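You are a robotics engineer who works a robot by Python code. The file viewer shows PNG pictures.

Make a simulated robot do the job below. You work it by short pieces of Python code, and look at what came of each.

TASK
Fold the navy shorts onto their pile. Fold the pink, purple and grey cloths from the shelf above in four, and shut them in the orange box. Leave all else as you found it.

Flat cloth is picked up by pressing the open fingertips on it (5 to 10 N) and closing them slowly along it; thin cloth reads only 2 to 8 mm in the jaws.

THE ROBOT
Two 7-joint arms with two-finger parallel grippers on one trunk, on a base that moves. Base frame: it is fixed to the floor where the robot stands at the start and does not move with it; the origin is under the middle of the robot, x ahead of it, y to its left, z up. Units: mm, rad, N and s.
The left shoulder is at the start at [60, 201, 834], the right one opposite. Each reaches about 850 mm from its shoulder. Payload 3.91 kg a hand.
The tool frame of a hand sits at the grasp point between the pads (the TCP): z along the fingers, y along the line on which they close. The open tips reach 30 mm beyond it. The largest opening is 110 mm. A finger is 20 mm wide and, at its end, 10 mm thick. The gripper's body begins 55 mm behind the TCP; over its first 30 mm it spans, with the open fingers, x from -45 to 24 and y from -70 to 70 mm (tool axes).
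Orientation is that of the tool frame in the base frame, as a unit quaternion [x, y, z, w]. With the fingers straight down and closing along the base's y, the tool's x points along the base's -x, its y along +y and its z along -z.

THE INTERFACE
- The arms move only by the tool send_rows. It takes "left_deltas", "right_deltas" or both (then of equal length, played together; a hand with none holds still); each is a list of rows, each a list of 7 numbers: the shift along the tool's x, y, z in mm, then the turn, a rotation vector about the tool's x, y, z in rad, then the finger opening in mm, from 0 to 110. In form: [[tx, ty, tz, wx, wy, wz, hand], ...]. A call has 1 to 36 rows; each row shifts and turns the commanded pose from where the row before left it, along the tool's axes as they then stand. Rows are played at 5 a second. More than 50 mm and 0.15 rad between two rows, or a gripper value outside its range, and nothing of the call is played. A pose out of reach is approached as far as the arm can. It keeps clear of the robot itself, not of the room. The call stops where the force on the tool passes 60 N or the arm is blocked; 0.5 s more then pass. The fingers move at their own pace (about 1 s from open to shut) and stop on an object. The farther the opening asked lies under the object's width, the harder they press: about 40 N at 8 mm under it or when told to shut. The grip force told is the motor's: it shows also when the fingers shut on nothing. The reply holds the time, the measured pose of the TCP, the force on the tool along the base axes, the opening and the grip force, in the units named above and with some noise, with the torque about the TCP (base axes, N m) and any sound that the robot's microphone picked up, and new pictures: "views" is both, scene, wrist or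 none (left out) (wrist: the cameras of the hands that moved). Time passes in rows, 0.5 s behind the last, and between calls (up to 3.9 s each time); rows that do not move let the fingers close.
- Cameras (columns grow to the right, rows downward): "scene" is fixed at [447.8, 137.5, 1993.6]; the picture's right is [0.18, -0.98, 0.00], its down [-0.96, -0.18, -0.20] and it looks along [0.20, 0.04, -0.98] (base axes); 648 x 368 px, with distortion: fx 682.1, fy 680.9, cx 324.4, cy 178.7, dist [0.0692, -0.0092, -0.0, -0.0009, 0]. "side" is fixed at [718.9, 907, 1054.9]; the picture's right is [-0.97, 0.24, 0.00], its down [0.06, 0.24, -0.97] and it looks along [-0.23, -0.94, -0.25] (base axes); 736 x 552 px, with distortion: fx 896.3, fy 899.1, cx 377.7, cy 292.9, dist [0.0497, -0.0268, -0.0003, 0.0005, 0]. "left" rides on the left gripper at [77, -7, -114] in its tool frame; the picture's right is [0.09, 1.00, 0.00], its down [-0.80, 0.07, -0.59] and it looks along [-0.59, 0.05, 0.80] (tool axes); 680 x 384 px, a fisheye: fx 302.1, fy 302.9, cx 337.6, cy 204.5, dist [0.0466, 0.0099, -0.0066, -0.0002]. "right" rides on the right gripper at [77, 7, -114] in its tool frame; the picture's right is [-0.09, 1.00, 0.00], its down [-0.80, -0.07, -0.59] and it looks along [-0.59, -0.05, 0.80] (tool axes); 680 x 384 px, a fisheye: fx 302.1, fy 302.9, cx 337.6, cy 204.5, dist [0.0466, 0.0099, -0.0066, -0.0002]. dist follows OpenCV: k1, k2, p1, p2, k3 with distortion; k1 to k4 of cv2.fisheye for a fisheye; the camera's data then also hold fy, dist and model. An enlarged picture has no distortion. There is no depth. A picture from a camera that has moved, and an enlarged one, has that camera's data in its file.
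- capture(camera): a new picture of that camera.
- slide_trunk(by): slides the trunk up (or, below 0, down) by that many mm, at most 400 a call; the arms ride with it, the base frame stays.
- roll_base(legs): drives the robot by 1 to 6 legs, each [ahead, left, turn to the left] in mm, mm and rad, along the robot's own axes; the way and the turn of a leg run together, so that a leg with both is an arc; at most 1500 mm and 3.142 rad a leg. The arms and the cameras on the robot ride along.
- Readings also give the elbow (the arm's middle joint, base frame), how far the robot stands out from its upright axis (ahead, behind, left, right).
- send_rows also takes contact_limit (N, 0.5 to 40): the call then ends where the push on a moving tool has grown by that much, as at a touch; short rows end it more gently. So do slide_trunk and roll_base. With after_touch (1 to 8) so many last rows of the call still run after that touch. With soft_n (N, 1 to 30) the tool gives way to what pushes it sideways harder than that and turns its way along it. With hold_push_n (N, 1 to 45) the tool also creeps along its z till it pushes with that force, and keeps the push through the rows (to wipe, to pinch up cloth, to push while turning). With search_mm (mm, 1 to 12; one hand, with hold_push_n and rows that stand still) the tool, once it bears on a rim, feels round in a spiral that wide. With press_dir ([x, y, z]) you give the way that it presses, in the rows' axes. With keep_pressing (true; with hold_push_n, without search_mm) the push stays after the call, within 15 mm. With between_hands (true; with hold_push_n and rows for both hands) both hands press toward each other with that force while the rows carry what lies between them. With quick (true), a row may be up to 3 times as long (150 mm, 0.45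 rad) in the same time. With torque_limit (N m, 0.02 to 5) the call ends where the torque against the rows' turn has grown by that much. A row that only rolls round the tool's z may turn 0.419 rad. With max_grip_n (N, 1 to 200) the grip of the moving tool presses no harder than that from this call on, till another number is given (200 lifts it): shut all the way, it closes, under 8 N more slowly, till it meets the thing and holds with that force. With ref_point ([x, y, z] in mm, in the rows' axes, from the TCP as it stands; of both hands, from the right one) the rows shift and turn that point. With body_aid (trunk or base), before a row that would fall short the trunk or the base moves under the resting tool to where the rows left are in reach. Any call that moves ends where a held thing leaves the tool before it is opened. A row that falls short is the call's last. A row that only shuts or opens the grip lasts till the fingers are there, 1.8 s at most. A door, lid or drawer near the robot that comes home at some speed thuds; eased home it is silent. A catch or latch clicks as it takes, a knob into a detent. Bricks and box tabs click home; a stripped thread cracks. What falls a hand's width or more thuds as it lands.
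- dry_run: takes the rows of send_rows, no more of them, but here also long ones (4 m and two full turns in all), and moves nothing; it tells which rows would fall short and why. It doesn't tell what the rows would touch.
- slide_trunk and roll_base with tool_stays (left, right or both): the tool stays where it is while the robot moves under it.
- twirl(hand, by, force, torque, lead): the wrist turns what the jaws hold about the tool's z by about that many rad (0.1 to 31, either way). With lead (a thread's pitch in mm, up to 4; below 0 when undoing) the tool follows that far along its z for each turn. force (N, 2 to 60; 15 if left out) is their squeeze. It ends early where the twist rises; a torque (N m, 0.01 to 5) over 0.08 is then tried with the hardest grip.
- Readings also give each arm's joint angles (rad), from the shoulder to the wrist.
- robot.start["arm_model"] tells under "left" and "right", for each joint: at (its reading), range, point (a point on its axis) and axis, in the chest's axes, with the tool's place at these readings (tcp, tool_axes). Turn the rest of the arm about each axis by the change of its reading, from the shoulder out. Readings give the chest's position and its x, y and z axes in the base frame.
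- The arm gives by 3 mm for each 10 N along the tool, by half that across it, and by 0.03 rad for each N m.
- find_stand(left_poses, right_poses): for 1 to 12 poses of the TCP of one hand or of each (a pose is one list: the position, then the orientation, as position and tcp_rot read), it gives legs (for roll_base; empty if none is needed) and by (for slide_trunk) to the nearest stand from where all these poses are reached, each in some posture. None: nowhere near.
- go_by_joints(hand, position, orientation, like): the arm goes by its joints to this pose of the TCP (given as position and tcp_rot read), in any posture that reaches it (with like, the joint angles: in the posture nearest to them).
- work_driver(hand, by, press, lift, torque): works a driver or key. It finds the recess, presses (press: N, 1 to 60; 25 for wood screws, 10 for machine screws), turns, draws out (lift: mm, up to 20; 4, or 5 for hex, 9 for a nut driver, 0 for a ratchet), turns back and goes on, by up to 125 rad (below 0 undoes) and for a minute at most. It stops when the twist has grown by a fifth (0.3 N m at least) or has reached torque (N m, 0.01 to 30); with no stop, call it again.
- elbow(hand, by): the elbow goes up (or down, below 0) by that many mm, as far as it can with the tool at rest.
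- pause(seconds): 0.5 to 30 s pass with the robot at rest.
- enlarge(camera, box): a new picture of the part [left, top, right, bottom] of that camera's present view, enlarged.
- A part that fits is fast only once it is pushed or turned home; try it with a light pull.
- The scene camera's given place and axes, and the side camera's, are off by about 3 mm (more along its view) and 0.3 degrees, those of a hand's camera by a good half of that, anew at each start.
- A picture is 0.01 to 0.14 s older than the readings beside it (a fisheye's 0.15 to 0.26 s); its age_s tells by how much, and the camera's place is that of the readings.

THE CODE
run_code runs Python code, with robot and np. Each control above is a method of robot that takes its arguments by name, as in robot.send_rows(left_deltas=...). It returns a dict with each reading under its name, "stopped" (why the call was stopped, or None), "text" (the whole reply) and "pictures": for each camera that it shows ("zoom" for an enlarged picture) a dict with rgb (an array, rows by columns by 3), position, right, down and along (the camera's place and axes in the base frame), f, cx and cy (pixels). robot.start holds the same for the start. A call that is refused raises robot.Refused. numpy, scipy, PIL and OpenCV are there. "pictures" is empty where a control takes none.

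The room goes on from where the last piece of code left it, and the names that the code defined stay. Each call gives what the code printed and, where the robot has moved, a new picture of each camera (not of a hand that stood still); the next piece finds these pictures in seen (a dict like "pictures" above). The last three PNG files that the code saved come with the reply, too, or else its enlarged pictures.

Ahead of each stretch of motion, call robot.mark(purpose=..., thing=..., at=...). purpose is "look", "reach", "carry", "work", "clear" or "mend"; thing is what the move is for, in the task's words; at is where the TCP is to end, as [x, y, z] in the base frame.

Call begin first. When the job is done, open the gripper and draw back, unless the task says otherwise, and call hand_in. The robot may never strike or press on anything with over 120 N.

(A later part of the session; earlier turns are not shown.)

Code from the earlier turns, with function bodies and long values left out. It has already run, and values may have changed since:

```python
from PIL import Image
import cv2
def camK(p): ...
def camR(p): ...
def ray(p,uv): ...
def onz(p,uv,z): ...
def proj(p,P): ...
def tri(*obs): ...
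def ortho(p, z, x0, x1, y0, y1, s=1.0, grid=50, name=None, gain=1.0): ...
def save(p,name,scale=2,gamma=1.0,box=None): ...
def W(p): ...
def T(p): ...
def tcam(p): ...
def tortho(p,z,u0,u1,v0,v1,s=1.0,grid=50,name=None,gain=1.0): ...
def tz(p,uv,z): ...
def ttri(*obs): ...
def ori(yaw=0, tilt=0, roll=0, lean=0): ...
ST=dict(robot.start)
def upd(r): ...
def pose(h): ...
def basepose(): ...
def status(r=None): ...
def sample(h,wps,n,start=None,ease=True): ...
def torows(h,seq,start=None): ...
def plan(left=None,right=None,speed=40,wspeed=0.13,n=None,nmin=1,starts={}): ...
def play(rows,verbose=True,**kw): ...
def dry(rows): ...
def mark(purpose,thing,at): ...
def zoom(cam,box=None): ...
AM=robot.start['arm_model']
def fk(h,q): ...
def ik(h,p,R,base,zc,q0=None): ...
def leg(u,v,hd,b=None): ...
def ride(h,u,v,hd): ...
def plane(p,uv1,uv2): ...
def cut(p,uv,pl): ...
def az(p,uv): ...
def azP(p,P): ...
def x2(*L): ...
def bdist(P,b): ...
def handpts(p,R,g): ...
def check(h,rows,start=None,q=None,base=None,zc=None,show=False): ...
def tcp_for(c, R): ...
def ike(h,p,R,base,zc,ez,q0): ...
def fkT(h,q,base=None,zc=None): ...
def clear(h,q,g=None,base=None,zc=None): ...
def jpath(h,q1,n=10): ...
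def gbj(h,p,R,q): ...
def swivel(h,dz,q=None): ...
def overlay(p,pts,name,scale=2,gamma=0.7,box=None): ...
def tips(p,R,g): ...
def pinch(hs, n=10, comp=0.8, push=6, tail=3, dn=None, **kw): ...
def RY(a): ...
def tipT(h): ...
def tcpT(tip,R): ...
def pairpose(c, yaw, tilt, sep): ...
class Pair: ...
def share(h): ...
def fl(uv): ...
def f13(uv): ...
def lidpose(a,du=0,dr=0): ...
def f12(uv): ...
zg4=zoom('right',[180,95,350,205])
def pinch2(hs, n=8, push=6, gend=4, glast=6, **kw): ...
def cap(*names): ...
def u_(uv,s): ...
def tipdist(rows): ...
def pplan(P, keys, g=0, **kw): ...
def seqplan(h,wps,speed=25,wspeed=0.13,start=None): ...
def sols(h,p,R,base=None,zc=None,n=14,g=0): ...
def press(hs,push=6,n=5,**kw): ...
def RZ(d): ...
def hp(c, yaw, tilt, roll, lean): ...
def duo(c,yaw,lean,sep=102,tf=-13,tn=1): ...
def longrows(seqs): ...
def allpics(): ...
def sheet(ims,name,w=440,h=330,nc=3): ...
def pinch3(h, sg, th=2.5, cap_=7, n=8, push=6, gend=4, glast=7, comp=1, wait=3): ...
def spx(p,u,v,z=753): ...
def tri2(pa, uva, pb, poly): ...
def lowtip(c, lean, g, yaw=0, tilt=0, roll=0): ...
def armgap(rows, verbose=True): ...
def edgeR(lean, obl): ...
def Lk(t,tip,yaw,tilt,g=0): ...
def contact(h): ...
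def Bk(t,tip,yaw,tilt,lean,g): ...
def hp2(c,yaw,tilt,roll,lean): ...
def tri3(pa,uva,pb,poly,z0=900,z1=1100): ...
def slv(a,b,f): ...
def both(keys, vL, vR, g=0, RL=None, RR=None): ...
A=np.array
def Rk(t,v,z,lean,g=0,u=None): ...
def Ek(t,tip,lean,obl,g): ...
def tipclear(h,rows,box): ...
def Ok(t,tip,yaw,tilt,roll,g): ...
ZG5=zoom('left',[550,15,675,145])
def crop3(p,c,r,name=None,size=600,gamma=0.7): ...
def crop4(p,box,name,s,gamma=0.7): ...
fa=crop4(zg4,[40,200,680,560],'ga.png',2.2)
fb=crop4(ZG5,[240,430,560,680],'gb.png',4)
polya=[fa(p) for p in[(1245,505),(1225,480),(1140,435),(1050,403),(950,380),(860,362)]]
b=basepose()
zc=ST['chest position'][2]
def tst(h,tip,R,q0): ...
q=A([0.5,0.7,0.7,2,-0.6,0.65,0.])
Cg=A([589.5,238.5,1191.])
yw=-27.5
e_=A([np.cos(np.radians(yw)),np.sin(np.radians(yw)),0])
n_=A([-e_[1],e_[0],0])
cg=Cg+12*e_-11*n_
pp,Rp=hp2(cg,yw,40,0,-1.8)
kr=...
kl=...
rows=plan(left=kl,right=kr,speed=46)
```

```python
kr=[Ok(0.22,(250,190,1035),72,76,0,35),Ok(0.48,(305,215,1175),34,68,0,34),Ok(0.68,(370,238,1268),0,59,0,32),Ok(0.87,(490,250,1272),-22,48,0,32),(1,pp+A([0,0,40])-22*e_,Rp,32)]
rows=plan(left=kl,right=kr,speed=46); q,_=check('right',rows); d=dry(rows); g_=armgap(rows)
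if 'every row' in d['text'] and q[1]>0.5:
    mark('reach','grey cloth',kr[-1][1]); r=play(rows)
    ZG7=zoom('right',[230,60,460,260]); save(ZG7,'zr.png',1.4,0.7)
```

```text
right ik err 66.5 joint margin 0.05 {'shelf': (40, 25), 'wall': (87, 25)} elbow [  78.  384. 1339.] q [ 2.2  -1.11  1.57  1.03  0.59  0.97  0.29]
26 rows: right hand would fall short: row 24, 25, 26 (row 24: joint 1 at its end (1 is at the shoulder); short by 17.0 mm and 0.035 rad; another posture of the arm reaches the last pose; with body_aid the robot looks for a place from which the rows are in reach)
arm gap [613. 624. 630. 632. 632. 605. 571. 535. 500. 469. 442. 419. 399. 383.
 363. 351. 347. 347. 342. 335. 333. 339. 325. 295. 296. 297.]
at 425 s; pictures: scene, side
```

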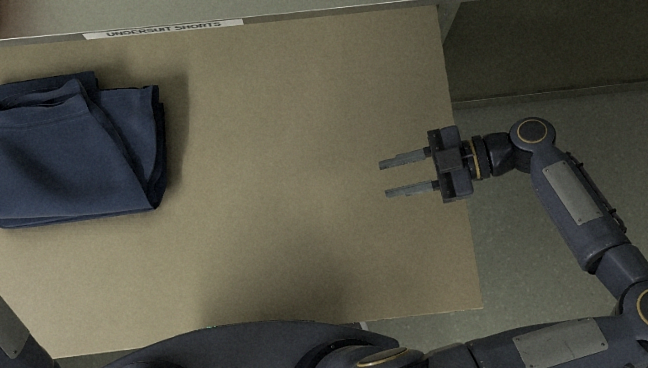

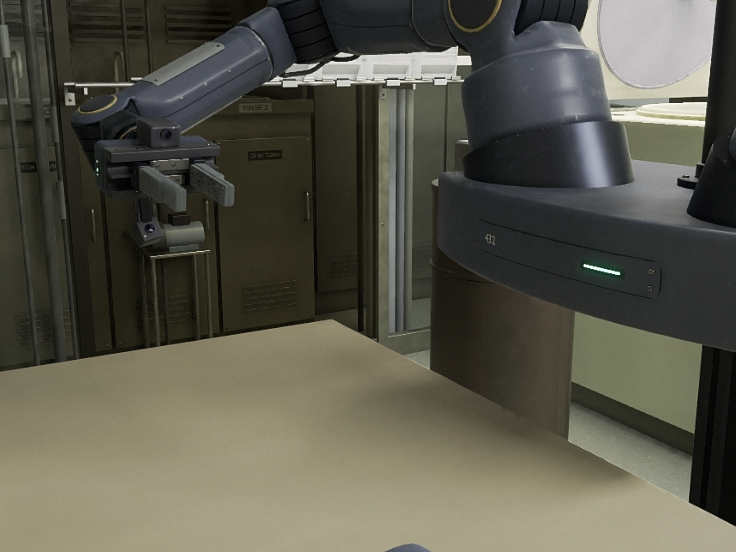

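```python
cands={
'a':[Ok(0.22,(270,175,1040),88,72,0,35),Ok(0.45,(315,190,1200),72,58,0,34),Ok(0.62,(400,215,1285),45,46,0,32),Ok(0.83,(510,240,1285),2,40,0,32)],
'b':[Ok(0.22,(290,175,1040),80,60,0,35),Ok(0.45,(335,190,1195),55,40,0,34),Ok(0.62,(400,215,1262),28,32,0,32),Ok(0.83,(510,240,1270),-8,35,0,32)],
'c':[Ok(0.22,(290,200,1040),92,78,0,35),Ok(0.45,(320,230,1205),82,72,0,34),Ok(0.62,(430,250,1290),55,60,0,32),Ok(0.83,(530,250,1285),8,46,0,32)]}
RW={}
for k,v in cands.items():
    kr=v+[(1,pp+A([0,0,40])-22*e_,Rp,32)]
    RW[k]=plan(left=kl,right=kr,speed=46); print(k); q,_=check('right',RW[k]); d=dry(RW[k])
check('right',RW['b'],show=True);
```

```text
a
right ik err 0.0 joint margin 0.36 {'shelf': (40, 29), 'wall': (87, 29)} elbow [ 171.  214. 1314.] q [-0.28  0.99  0.35  0.39 -1.14  1.41  0.73]
30 rows: every row is in reach
b
right ik err 0.0 joint margin 0.36 {'shelf': (30, 10), 'wall': (87, 24)} elbow [ 173.  211. 1311.] q [-0.26  0.99  0.43  0.39 -1.21  1.43  0.74]
25 rows: every row is in reach
c
right ik err 0.0 joint margin 0.36 {'shelf': (27, 13), 'wall': (87, 32)} elbow [ 167.  222. 1319.] q [-0.31  0.98  0.17  0.39 -0.97  1.38  0.72]
33 rows: every row is in reach
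0 [224. 140. 947.] [ -39. -125. 1114.] [239. -60. 988.] [ 1.37  1.22  1.08  1.61 -0.14  1.35 -1.95] 0
1 [237. 141. 964.] [ -37. -124. 1135.] [ 243.  -57. 1016.] [ 1.36  1.16  1.11  1.64 -0.12  1.29 -1.9 ] 0
2 [251. 143. 985.] [ -36. -121. 1161.] [ 248.  -52. 1050.] [ 1.35  1.08  1.14  1.66 -0.11  1.23 -1.84] 0
3 [ 264.  145. 1007.] [ -34. -115. 1189.] [ 251.  -44. 1086.] [ 1.33  1.    1.16  1.68 -0.09  1.17 -1.77] 0
4 [ 276.  147. 1031.] [ -34. -107. 1219.] [ 254.  -35. 1122.] [ 1.31  0.91  1.19  1.7  -0.07  1.11 -1.7 ] 0
5 [ 286.  150. 1056.] [ -36.  -95. 1248.] [ 255.  -25. 1159.] [ 1.3   0.82  1.21  1.71 -0.06  1.07 -1.63] 0
6 [ 294.  153. 1085.] [ -42.  -79. 1282.] [ 252.  -12. 1199.] [ 1.29  0.7   1.24  1.72 -0.03  1.03 -1.53] 0
7 [ 300.  157. 1118.] [ -49.  -57. 1317.] [ 248.    3. 1243.] [ 1.28  0.58  1.26  1.72  0.    1.01 -1.42] 0
8 [ 306.  161. 1151.] [ -56.  -32. 1348.] [ 246.   20. 1286.] [ 1.26  0.46  1.27  1.7   0.03  1.01 -1.3 ] 0
9 [ 313.  167. 1183.] [ -61.   -5. 1372.] [ 245.   39. 1328.] [ 1.22  0.36  1.26  1.65  0.03  1.03 -1.18] 0
10 [ 321.  172. 1210.] [ -61.   15. 1388.] [ 247.   59. 1365.] [ 1.13  0.29  1.22  1.6  -0.02  1.06 -1.03] 0
11 [ 332.  179. 1233.] [ -57.   27. 1396.] [ 251.   80. 1393.] [ 1.01  0.25  1.17  1.54 -0.09  1.07 -0.84] 0
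12 [ 346.  187. 1256.] [ -46.   34. 1398.] [ 258.  102. 1420.] [ 0.86  0.26  1.1   1.46 -0.21  1.11 -0.61] 0
13 [ 362.  196. 1275.] [ -26.   39. 1396.] [ 270.  125. 1443.] [ 0.67  0.29  1.03  1.37 -0.36  1.16 -0.39] 0
14 [ 380.  205. 1286.] [  -2.   46. 1393.] [ 285.  149. 1459.] [ 0.5   0.34  0.95  1.28 -0.5   1.22 -0.19] 0
15 [ 399.  213. 1289.] [  17.   55. 1391.] [ 298.  171. 1462.] [ 0.38  0.39  0.89  1.23 -0.62  1.24 -0.01] 0
16 [ 421.  223. 1291.] [  38.   67. 1388.] [ 313.  193. 1463.] [ 0.26  0.44  0.82  1.17 -0.73  1.25  0.16] 0
17 [ 444.  232. 1293.] [  61.   84. 1383.] [ 331.  216. 1464.] [ 0.14  0.51  0.75  1.09 -0.83  1.27  0.31] 0
18 [ 467.  239. 1294.] [  83.  104. 1377.] [ 351.  237. 1463.] [ 0.03  0.58  0.69  0.98 -0.93  1.31  0.44] 0
19 [ 488.  242. 1295.] [ 104.  126. 1369.] [ 372.  255. 1463.] [-0.06  0.65  0.63  0.87 -1.    1.35  0.55] 0
20 [ 508.  242. 1293.] [ 122.  145. 1360.] [ 391.  268. 1459.] [-0.12  0.73  0.57  0.76 -1.06  1.38  0.61] 0
21 [ 527.  242. 1286.] [ 138.  164. 1349.] [ 409.  281. 1449.] [-0.17  0.8   0.53  0.66 -1.12  1.4   0.66] 0
22 [ 545.  241. 1276.] [ 154.  184. 1334.] [ 428.  292. 1436.] [-0.21  0.88  0.48  0.55 -1.16  1.41  0.7 ] 0
23 [ 560.  240. 1265.] [ 167.  203. 1319.] [ 444.  301. 1423.] [-0.25  0.96  0.45  0.45 -1.2   1.42  0.73] 0
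24 [ 566.  240. 1260.] [ 173.  211. 1311.] [ 451.  305. 1417.] [-0.26  0.99  0.43  0.39 -1.21  1.43  0.74] 0
right ik err 0.0 joint margin 0.36 {'shelf': (30, 10), 'wall': (87, 24)} elbow [ 173.  211. 1311.] q [-0.26  0.99  0.43  0.39 -1.21  1.43  0.74]
at 425 s; pictures: scene, side
```

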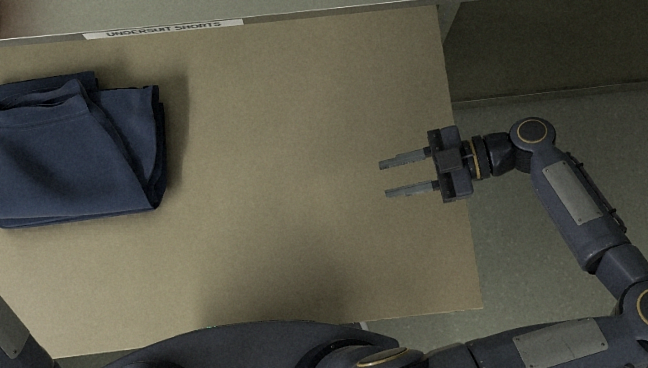

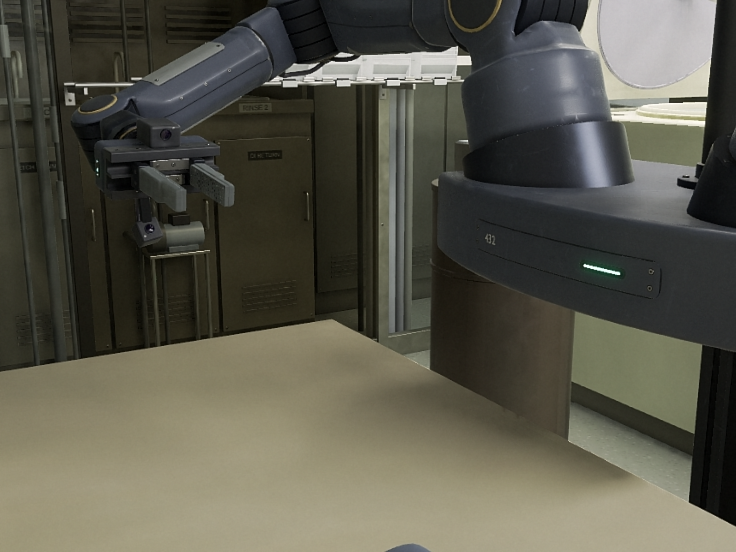

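```python
kr=[Ok(0.22,(285,175,1040),80,60,0,35),Ok(0.45,(325,190,1198),55,40,0,34),Ok(0.62,(398,215,1265),28,32,0,32),Ok(0.83,(510,240,1270),-8,35,0,32),(1,pp+A([0,0,40])-22*e_,Rp,32)]
rows=plan(left=kl,right=kr,speed=46); q,_=check('right',rows); check('left',rows); d=dry(rows); g_=armgap(rows,False); print(g_)
if 'every row' in d['text'] and q[1]>0.5:
    mark('reach','grey cloth',kr[-1][1]); r=play(rows)
    ZG7=zoom('right',[230,60,460,260]); save(ZG7,'zr.png',1.4,0.7)
```

```text
right ik err 0.0 joint margin 0.36 {'shelf': (40, 10), 'wall': (87, 24)} elbow [ 173.  210. 1311.] q [-0.26  1.    0.45  0.39 -1.23  1.43  0.74]
left ik err 0.0 joint margin 0.14 {'box': (42, 0), 'lid': (49, 0)} elbow [  81.  790. 1336.] q [ 0.48  0.64 -0.1   1.96  0.85  1.43  0.42]
25 rows: every row is in reach
397.7102729665428
stopped: None | ["left joints allow a turn about the tool's z of: [5.236, -2.793]", "right joints allow a turn about the tool's z of: [2.269, -3.665]"]
left p [ 203.   588.6 1014. ] z [-0.03 -0.98 -0.17] y [-1.    0.03  0.  ] F [-0.4  0.3  0.1] gap 35.7 grip 0.1 elbow [  78.  793. 1334.] q [ 0.51  0.64 -0.07  1.97  0.84  1.42  0.43]
right p [ 566.5  240.7 1261.3] z [ 0.56 -0.32 -0.77] y [ 0.46  0.89 -0.03] F [-0.8  0.9 -0.6] gap 33.3 grip 0.1 elbow [ 172.  211. 1311.] q [-0.26  0.99  0.44  0.38 -1.22  1.44  0.73]
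base [-1.58671e+02  4.09307e+02 -5.00000e-03] trunk [-557.0, 33.0] out [760.0, 290.0, 460.0, 290.0] t 430.7
at 431 s; pictures: scene, right, left, side, zr.png
```

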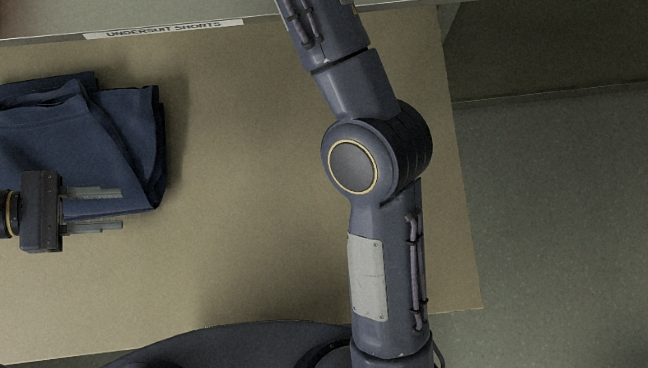

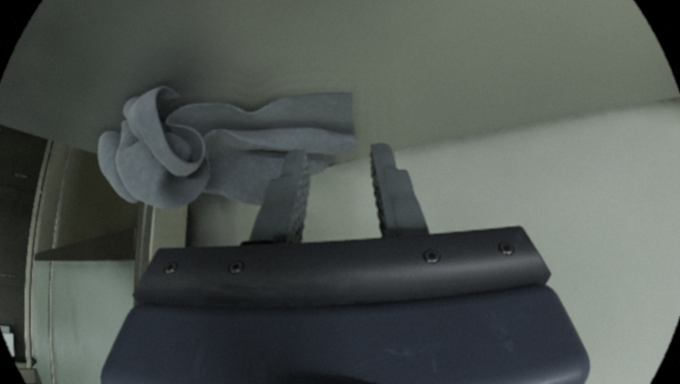

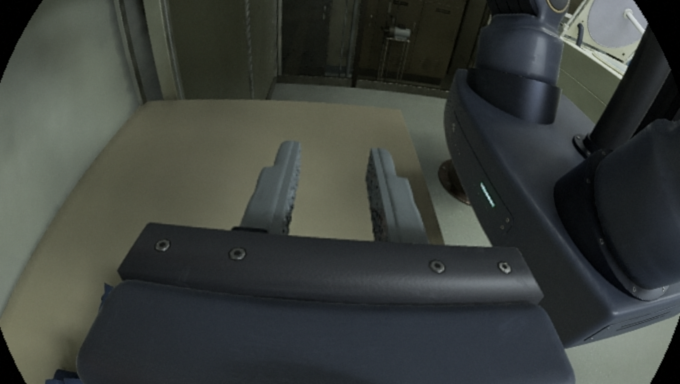

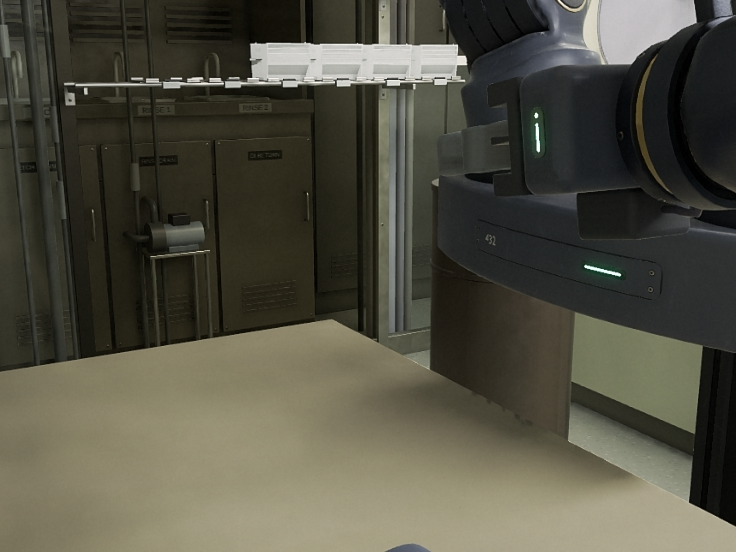

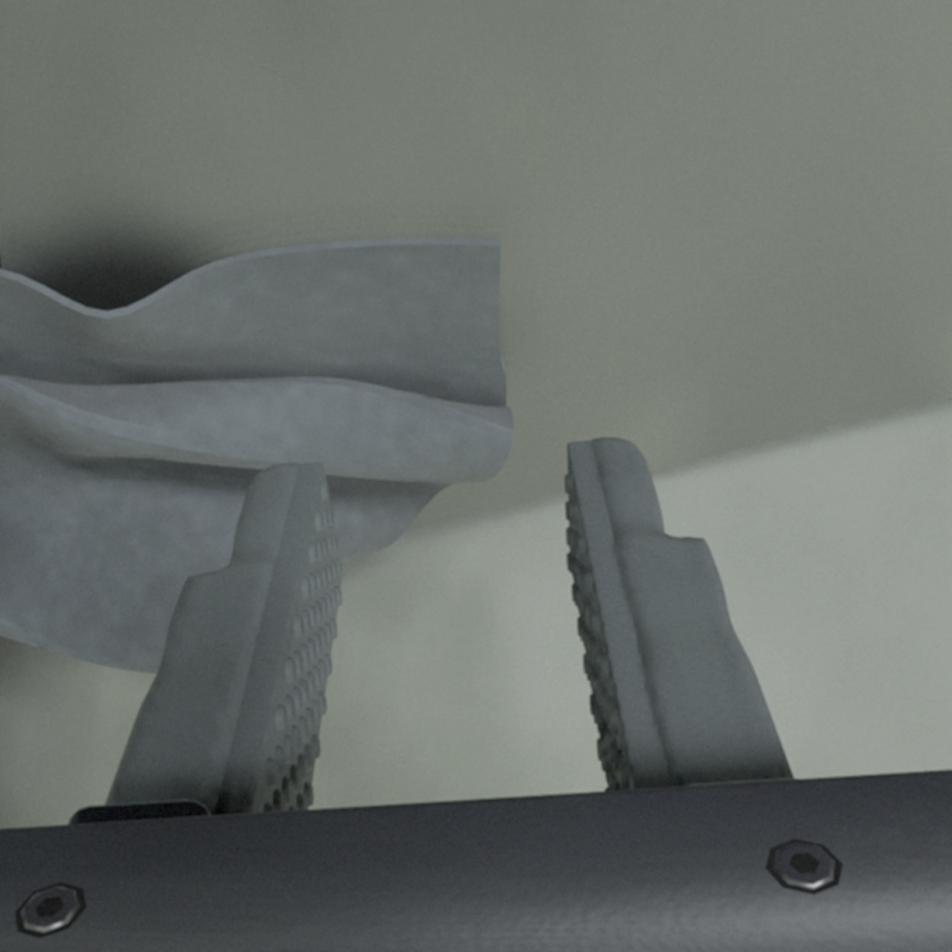

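```python
print(tz(ZG7,A([(499,245),(499,300),(501,360),(505,403),(400,243),(300,248),(220,264)])/1.4,1192).tolist())
print(ttri((ZG7,A([499,245])/1.4),(zg4,fa((1316,328)))),ttri((ZG7,A([499,245])/1.4),(ZG5,fb((100,570)))),ttri((ZG7,A([499,245])/1.4),(zg4,fa((1316,328))),(ZG5,fb((100,570)))))
print(tri3(ZG5,fb((185,370)),ZG7,A([(505,405),(512,430),(500,470),(450,485)])/1.4))
print(tri3(ZG5,fb((270,460)),ZG7,A([(505,410),(400,388),(320,376),(150,382),(0,375)])/1.4))
print(tri3(ZG5,fb((350,505)),ZG7,A([(505,410),(400,388),(320,376),(150,382),(0,375)])/1.4))
```

```text
[[592.3, 238.4, 1192.0], [606.1, 230.9, 1192.0], [624.4, 221.4, 1192.0], [640.4, 213.7, 1192.0], [583.1, 225.6, 1192.0], [575.5, 211.6, 1192.0], [571.8, 198.2, 1192.0]]
(array([ 594.3,  237.3, 1189.6]), [0.7, 0.7]) (array([ 588.4,  241.1, 1193.1]), [1.8, 1.8]) (array([ 590. ,  238.7, 1191.4]), [1.9, 1.2, 2.3])
[ 628.5  220.1 1198.6]
[ 601.7  213.1 1205.3]
[ 590.6  190.4 1201.5]
at 431 s; pictures: none, as the robot has not moved
```

```python
Cg=A([591,238.8,1191.]); cg=Cg+9*e_-11.5*n_
pp,Rp=hp2(cg,yw,40,0,-1.8)
rows=plan(right=[(0.65,pp+A([0,0,10])-9*e_,Rp,32),(1,pp+A([0,0,3]),Rp,32)],speed=14); check('right',rows); d=dry(rows)
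if 'every row' in d['text']:
    mark('reach','grey cloth',pp); play(rows,verbose=False)
    r=press(['right'],6,n=5); share('right')
    zr=zoom('right',[250,90,430,230]); save(zr,'zr.png',1.3,0.7)
```

```text
right ik err 0.0 joint margin 0.37 {'shelf': (3, 4), 'wall': (69, 4)} elbow [ 183.  204. 1296.] q [-0.21  1.03  0.44  0.42 -1.22  1.36  0.76]
5 rows: every row is in reach
stopped: None | ["right joints allow a turn about the tool's z of: [2.269, -3.84]"]
left p [ 202.5  589.3 1014.1] z [-0.03 -0.98 -0.17] y [-1.    0.03  0.  ] F [-0.3  0.3 -0.1] gap 35.7 grip 0.1 elbow [  78.  793. 1334.] q [ 0.51  0.64 -0.07  1.97  0.84  1.42  0.43]
right p [ 582.4  229.3 1220.1] z [ 0.57 -0.32 -0.76] y [ 0.46  0.89 -0.03] F [-0.3  1.4  6.2] gap 33.0 grip 0.0 elbow [ 177.  196. 1303.] q [-0.2   1.    0.42  0.49 -1.22  1.33  0.8 ]
base [-1.58671e+02  4.09307e+02 -5.00000e-03] trunk [-557.0, 33.0] out [780.0, 290.0, 460.0, 290.0] t 433.9
right load offset along y -25.3 tips z [np.float64(1191.4), np.float64(1190.0)]
at 434 s; pictures: scene, right, side, zr.png
```

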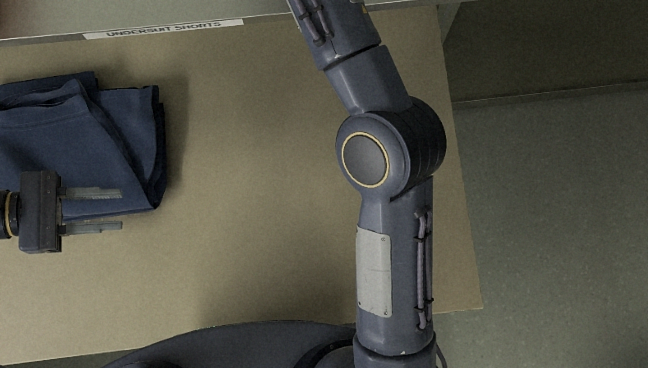

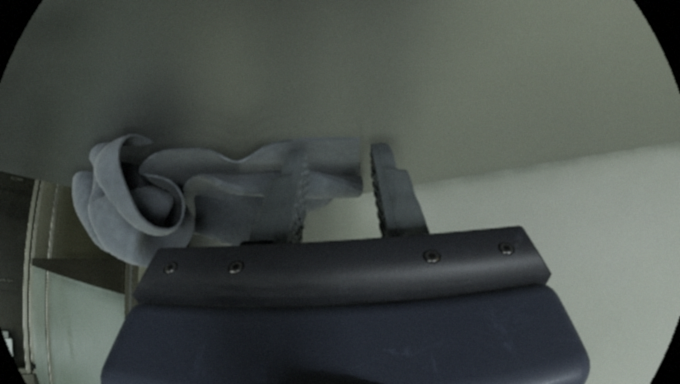

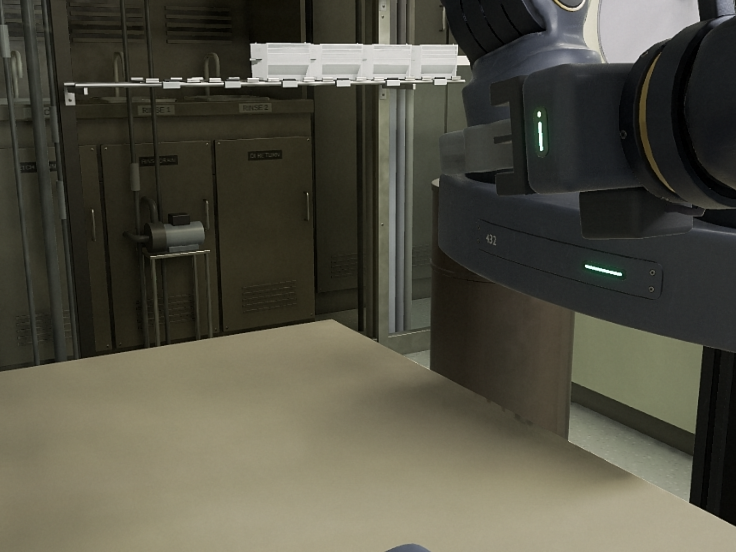

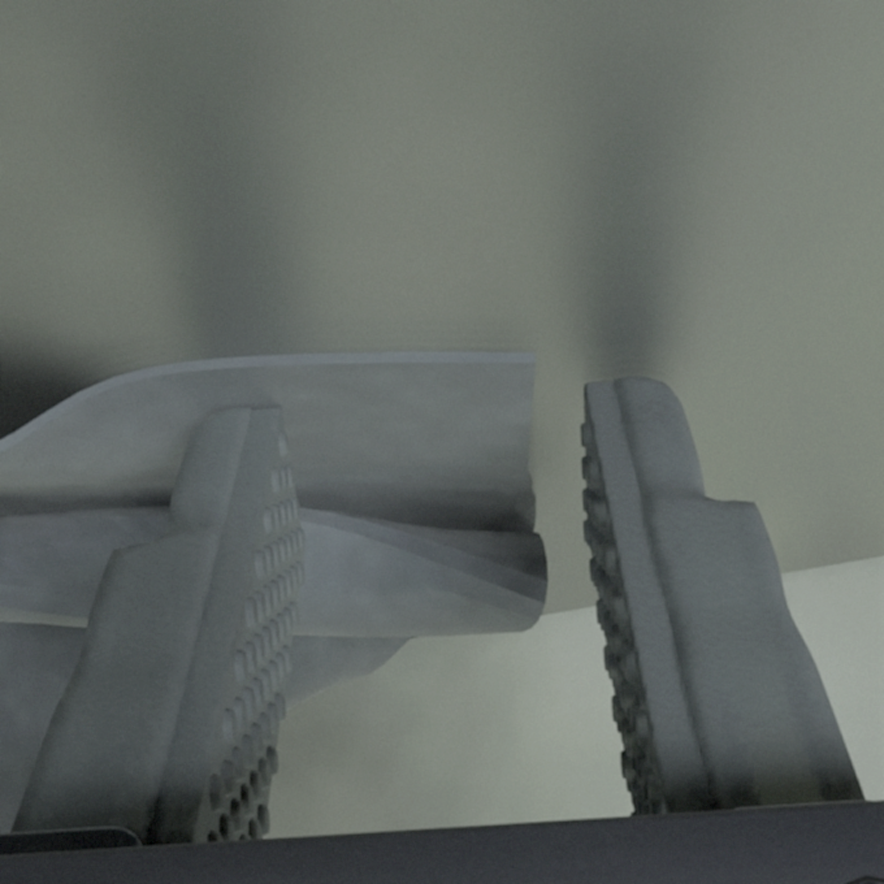

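```python
mark('work','grey cloth',pose('right')[0])
r=pinch3('right',-1,th=2.3,cap_=5.2,n=6,glast=6,wait=2)
zr=zoom('right',[250,90,430,230]); save(zr,'zr.png',1.3,0.7)
```

```text
tilt from 1.9 to 4.4
stopped: None | ["right joints allow a turn about the tool's z of: [2.094, -3.84]"]
left p [ 202.4  589.2 1014.4] z [-0.03 -0.98 -0.17] y [-1.    0.03  0.  ] F [-0.3  0.3  0.1] gap 35.7 grip 0.1 elbow [  78.  793. 1335.] q [ 0.51  0.64 -0.07  1.97  0.84  1.42  0.43]
right p [ 576.5  217.4 1220.4] z [ 0.54 -0.37 -0.76] y [ 0.49  0.87 -0.07] F [-0.7  1.7  5.6] gap 1.7 grip 40.1 elbow [ 176.  195. 1305.] q [-0.2   1.    0.4   0.5  -1.23  1.36  0.81]
base [-1.58671e+02  4.09307e+02 -5.00000e-03] trunk [-557.0, 33.0] out [770.0, 290.0, 460.0, 290.0] t 436.3
at 436 s; pictures: scene, right, side, zr.png
```

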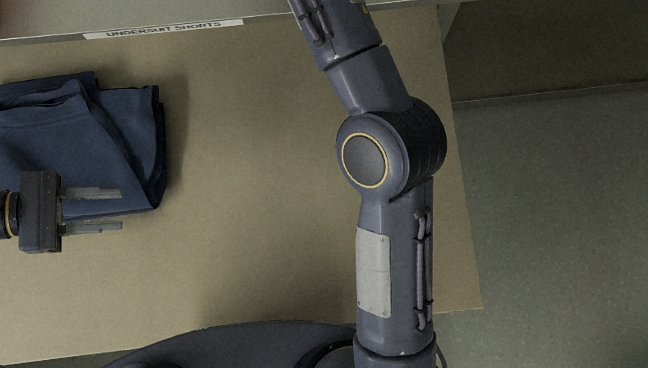

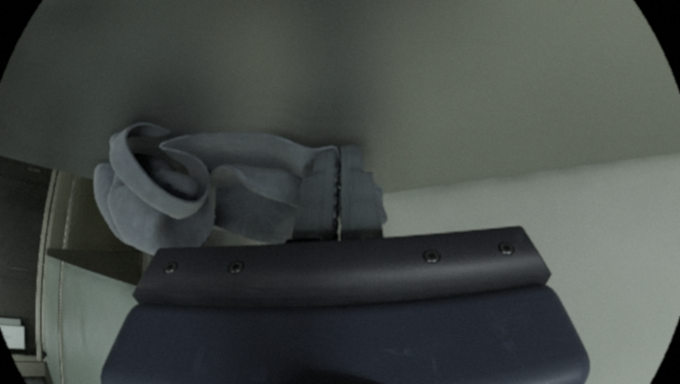

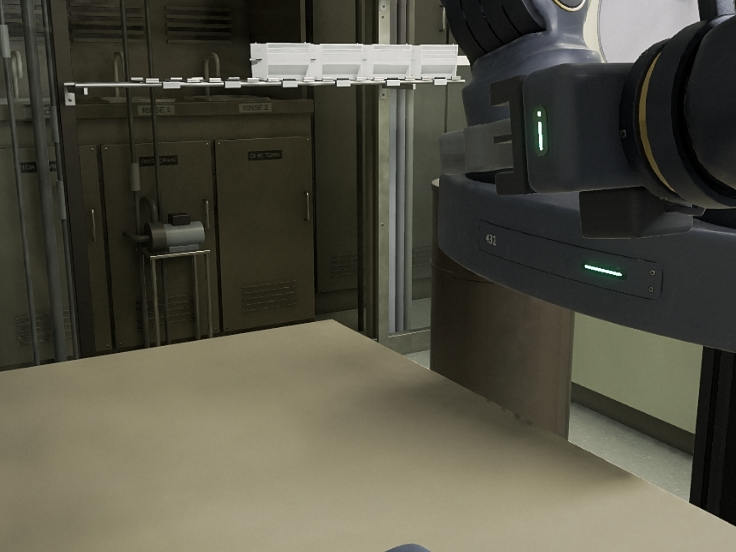

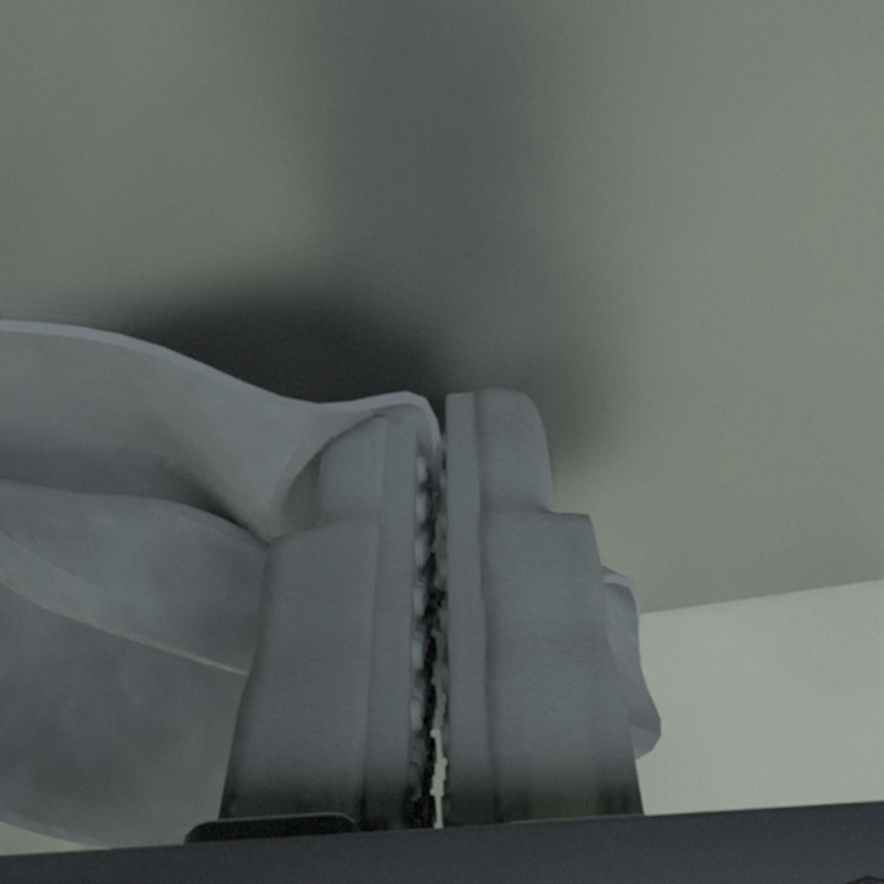

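```python
kr=[Ok(0.16,(568,222,1245),-26,38,0,0),Ok(0.42,(470,262,1295),-12,28,0,0),Ok(0.72,(335,292,1280),8,16,0,0),Ok(0.88,(265,300,1232),16,12,0,0),Ok(1,(235,300,1190),20,10,0,0)]
rows=plan(right=kr,speed=32); q,_=check('right',rows); d=dry(rows); g_=armgap(rows,False); print(g_)
if 'every row' in d['text'] and q[1]>0.1:
    mark('carry','grey cloth',kr[-1][1]); r=play(rows)
    r=upd(robot.pause(seconds=1.5))
    P=cap('scene','side','left','right'); sheet(P,'all.png',w=660,h=420,nc=2)
```

```text
right ik err 0.0 joint margin 0.35 {'shelf': (7, 0), 'wall': (85, 0)} elbow [ -42.   85. 1422.] q [ 0.14  0.18  0.8   1.67 -0.46  1.41  0.36]
20 rows: every row is in reach
296.6059755961363
stopped: None | ["right joints allow a turn about the tool's z of: [2.618, -3.84]"]
left p [ 202.6  588.8 1014.3] z [-0.04 -0.98 -0.17] y [-1.    0.04  0.  ] F [-0.3  0.3  0. ] gap 35.7 grip 0.1 elbow [  79.  793. 1334.] q [ 0.51  0.64 -0.07  1.96  0.84  1.42  0.44]
right p [ 230.   298.1 1217.6] z [ 0.16  0.07 -0.99] y [-0.34  0.94  0.01] F [-0.5  0.5 -0.5] gap 1.7 grip 39.7 elbow [ -45.   86. 1423.] q [ 0.13  0.17  0.77  1.68 -0.45  1.4   0.35]
base [-1.58671e+02  4.09307e+02 -5.00000e-03] trunk [-556.0, 34.0] out [430.0, 290.0, 460.0, 400.0] t 440.7
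at 442 s; pictures: scene, right, side, all.png
```

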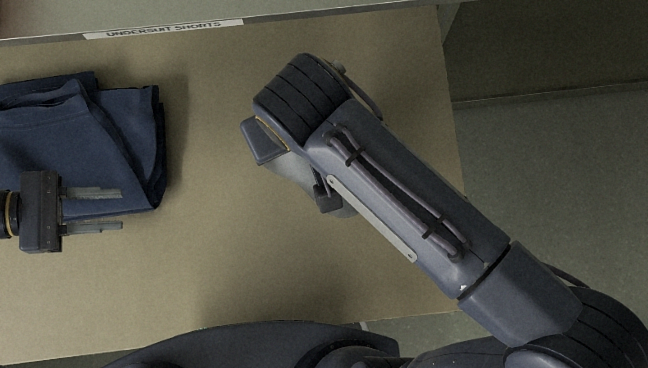

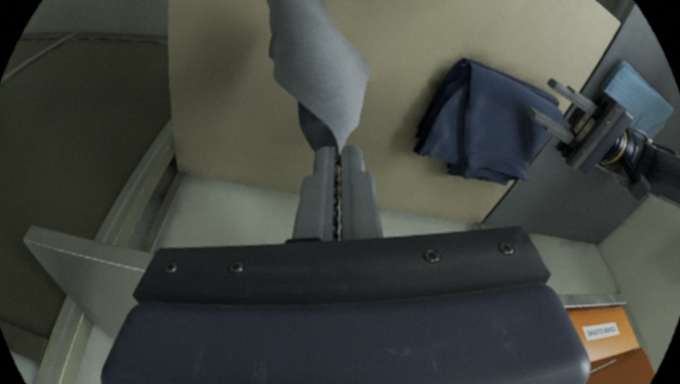

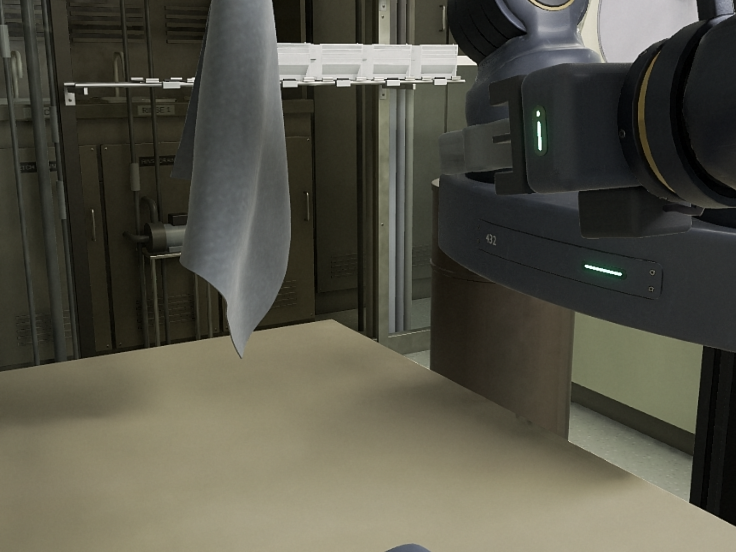

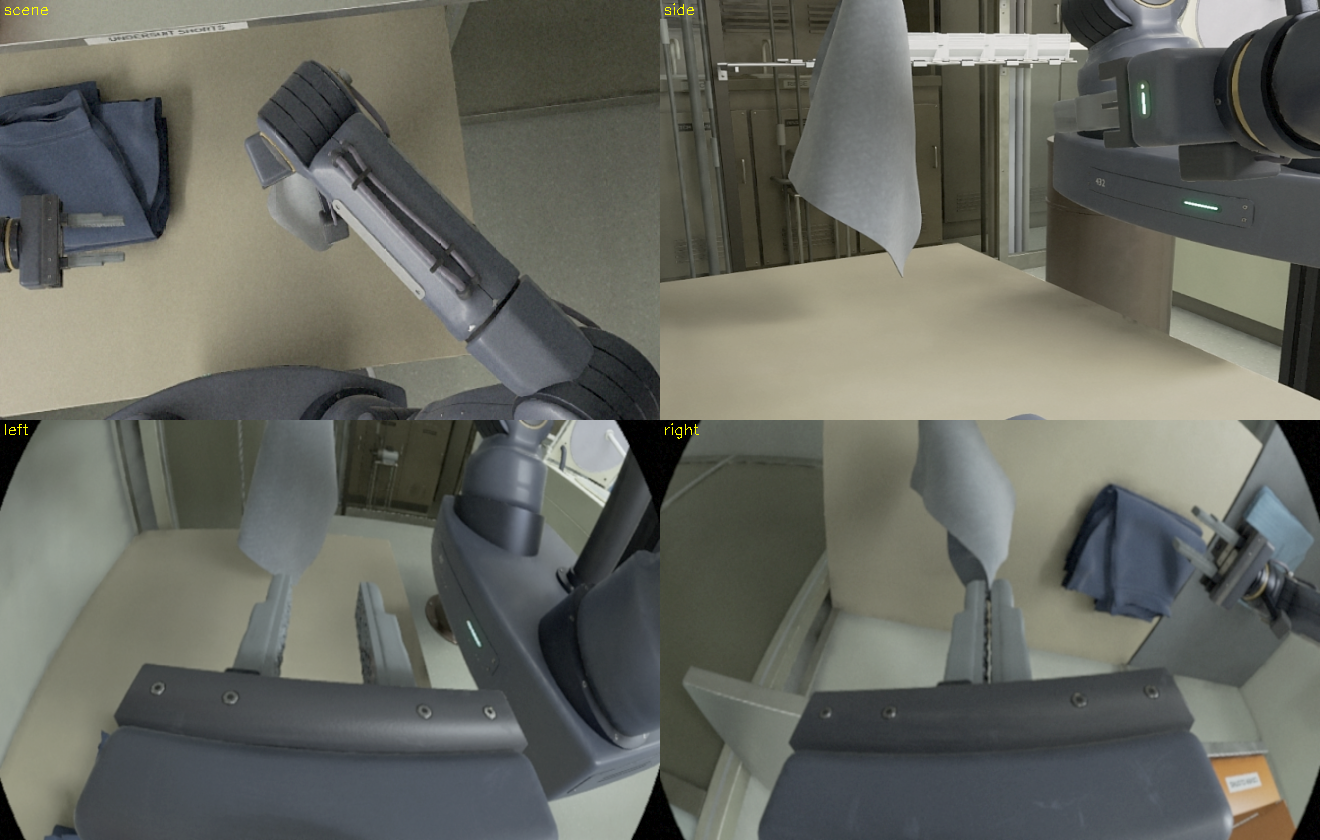

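```python
r=upd(robot.pause(seconds=3))
Zd=zoom('side',[90,0,390,380]); Zl=zoom('left',[200,0,400,190]); Zr=zoom('right',[230,0,430,170])
pc=spx(seen['scene'],230,290,950); Zs=zoom('scene',[pc[0]-90,pc[1]-70,pc[0]+90,pc[1]+70])
def side_by(ps,name,h=700,gamma=0.75):
    ims=[];off=[];x=0
    for p in ps:
        s=h/p['rgb'].shape[0]; im=cv2.resize(np.ascontiguousarray(p['rgb']),None,fx=s,fy=s,interpolation=cv2.INTER_CUBIC)[:h]; ims.append((255*(im/255.)**gamma).astype(np.uint8)); off.append((x,s)); x+=im.shape[1]
    Image.fromarray(np.hstack(ims)).save(name); print(name,off)
    return [(lambda px,o=o: (A(px,float)-[o[0],0])/o[1]) for o in off]
fd,fl=side_by([Zd,Zl],'a.png'); fr,fs=side_by([Zr,Zs],'b.png',600)
```

```text
a.png [(0, 1.2727272727272727), (937, 1.0294117647058822)]
b.png [(0, 0.8823529411764706), (600, 1.6129032258064515)]
at 450 s; pictures: scene, side, a.png, b.png
```

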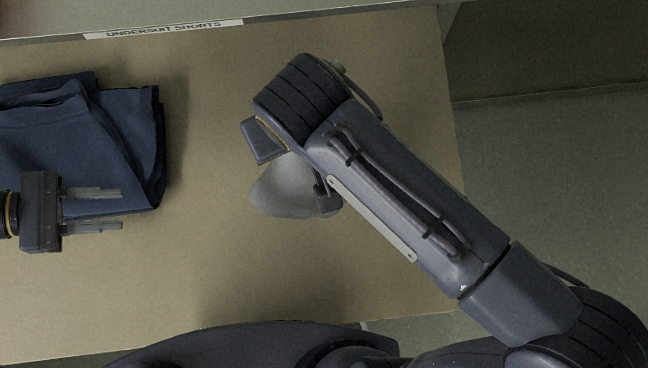

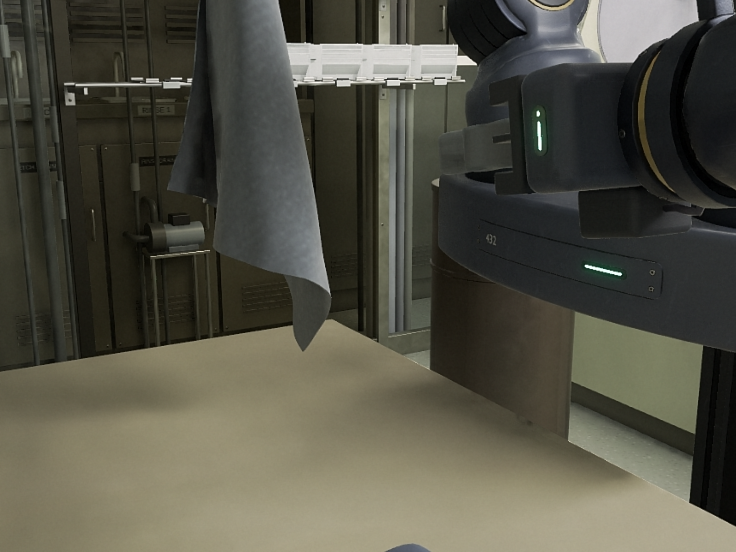

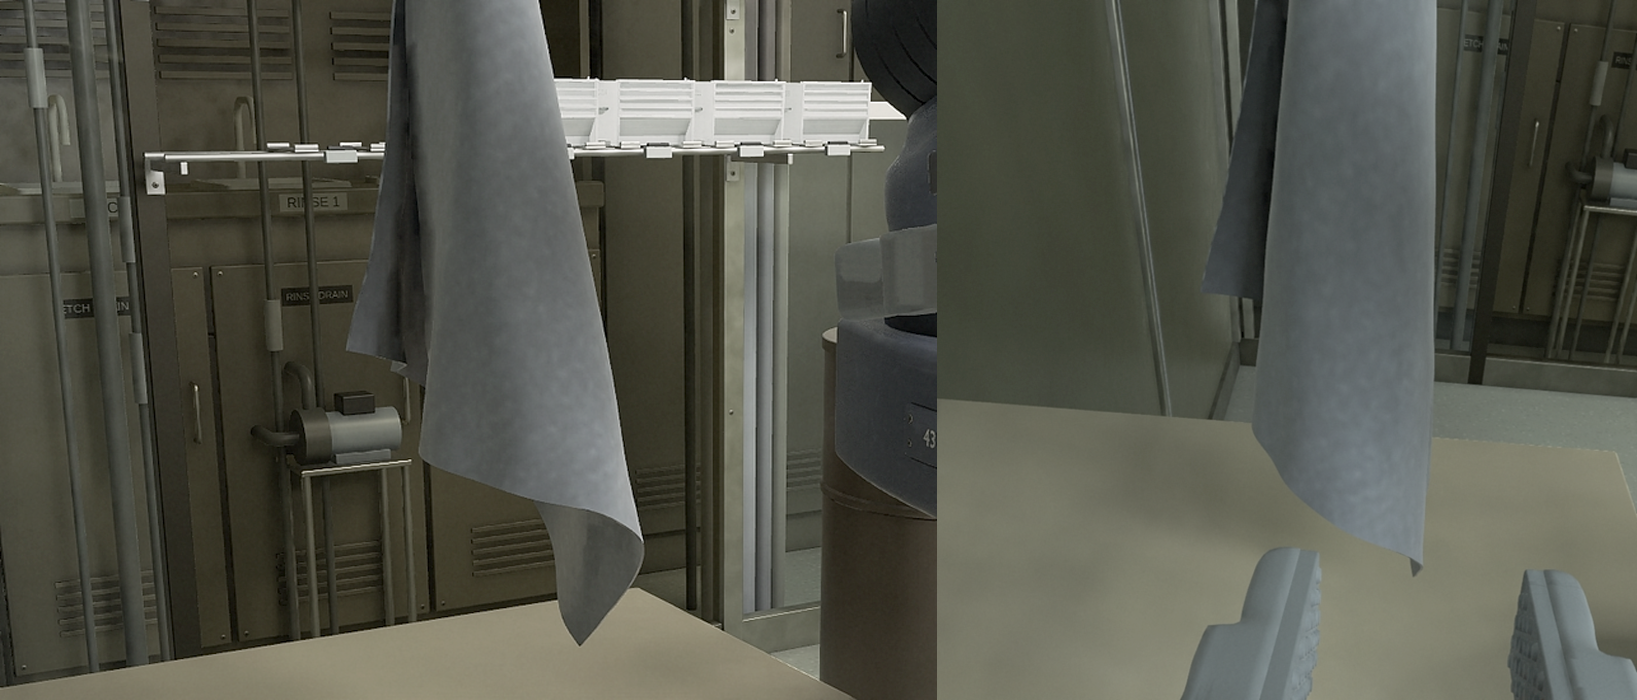

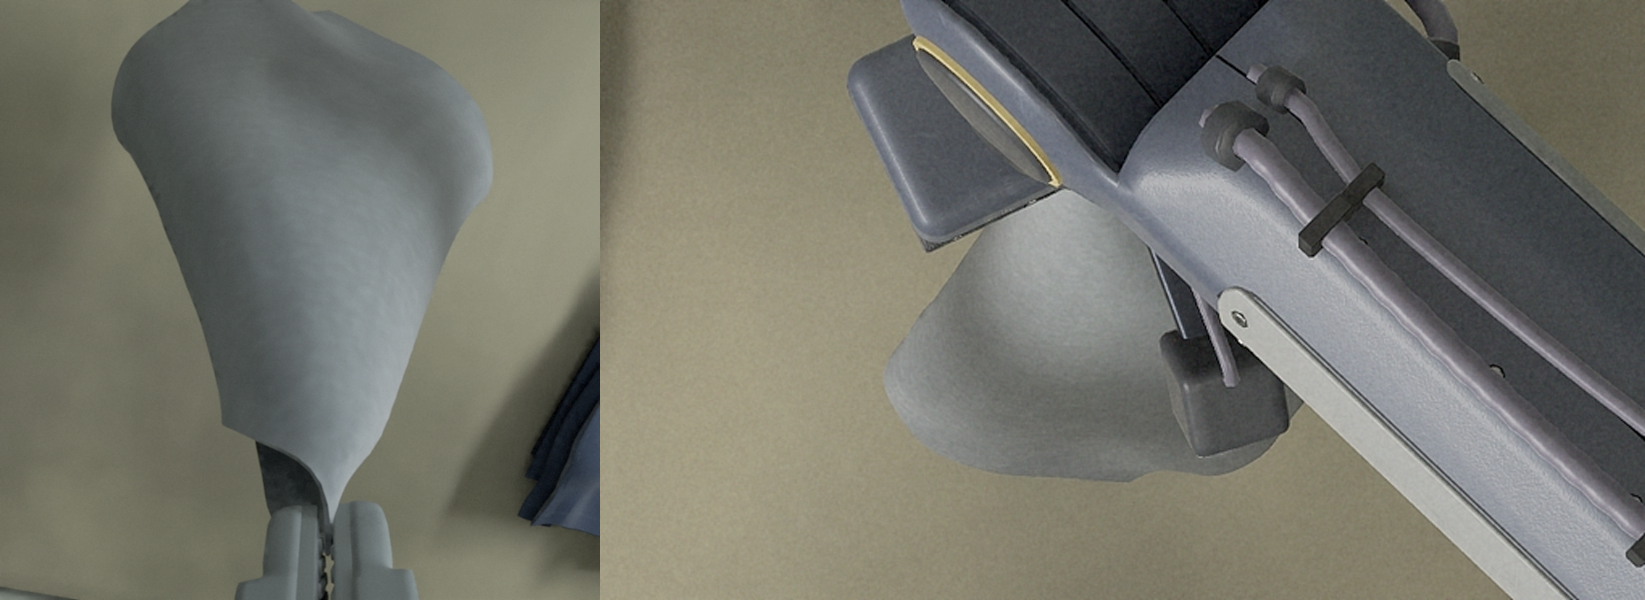

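```python
print(ttri((Zd,fd((346,350))),(Zl,fl((1203,292)))), ttri((Zd,fd((581,645))),(Zl,fl((1416,577)))))
r=upd(robot.pause(seconds=8))
Zd=zoom('side',[120,60,340,300]); Zl=zoom('left',[230,0,370,150]); Zd2=zoom('side',[120,60,340,300])
fd,fl,fd2=side_by([Zd,Zl,Zd2],'a.png',520)
```

```text
(array([286.8, 296.8, 963. ]), [0.6, 0.6]) (array([185.2, 294.8, 821.8]), [0.4, 0.4])
a.png [(0, 0.9454545454545454), (696, 0.7647058823529411), (1216, 0.9454545454545454)]
at 459 s; pictures: scene, side, a.png
```

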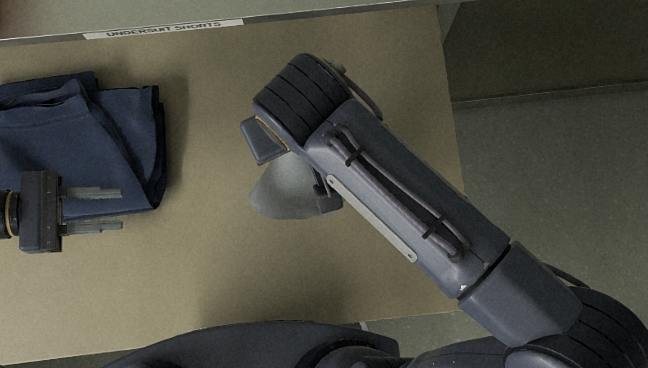

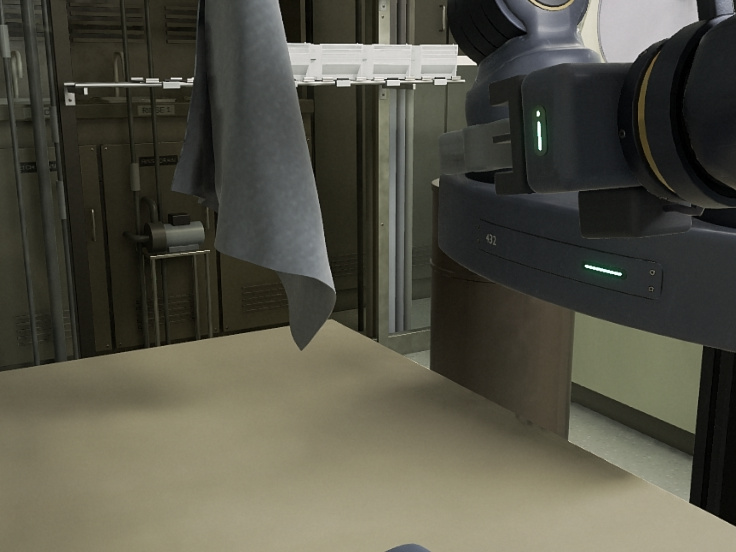

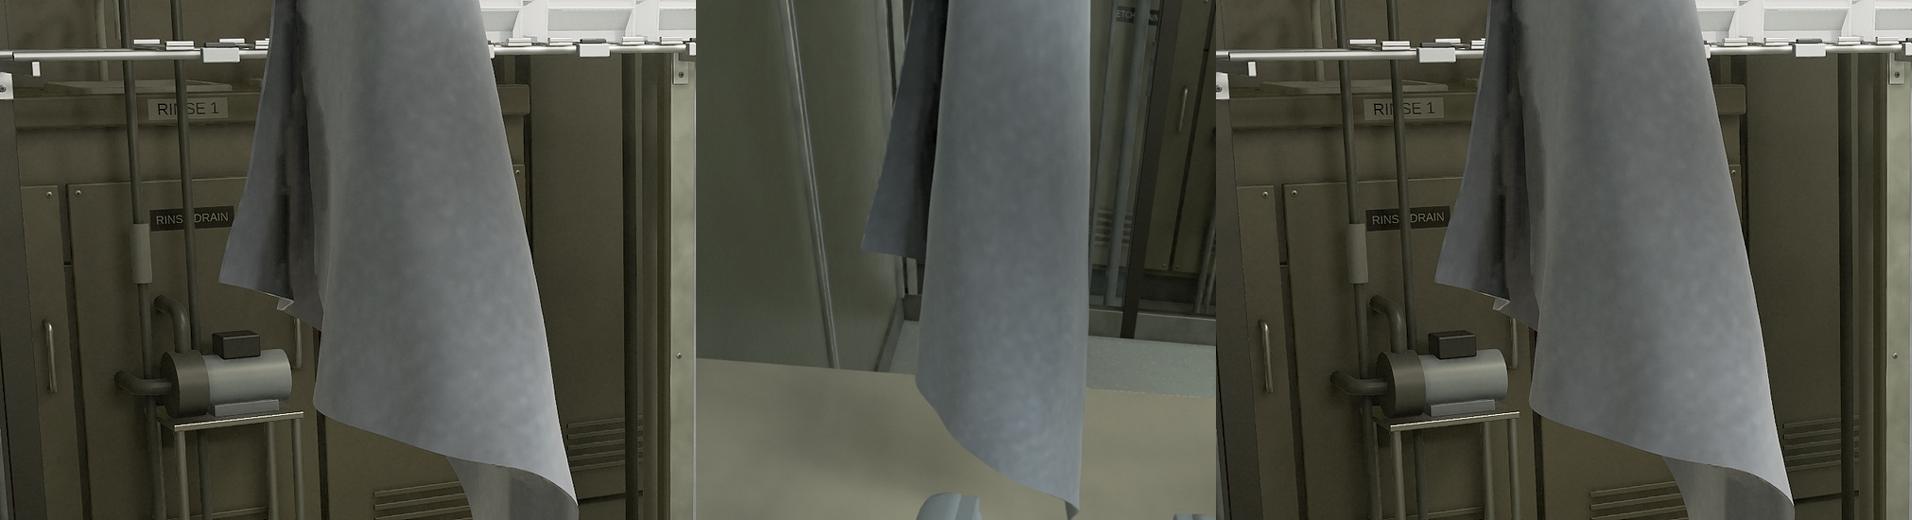

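```python
Zd=zoom('side',[150,125,260,225]); Zl=zoom('left',[250,0,320,90]); Zd3=zoom('side',[160,0,300,130]); Zr=zoom('right',[280,70,390,170])
fd,fl=side_by([Zd,Zl],'a.png',680,0.55); fd3,fr=side_by([Zd3,Zr],'b.png',680,0.55)
```

```text
a.png [(0, 1.2363636363636363), (910, 1.0)]
b.png [(0, 1.2363636363636363), (910, 1.0)]
at 459 s; pictures: a.png, b.png
```

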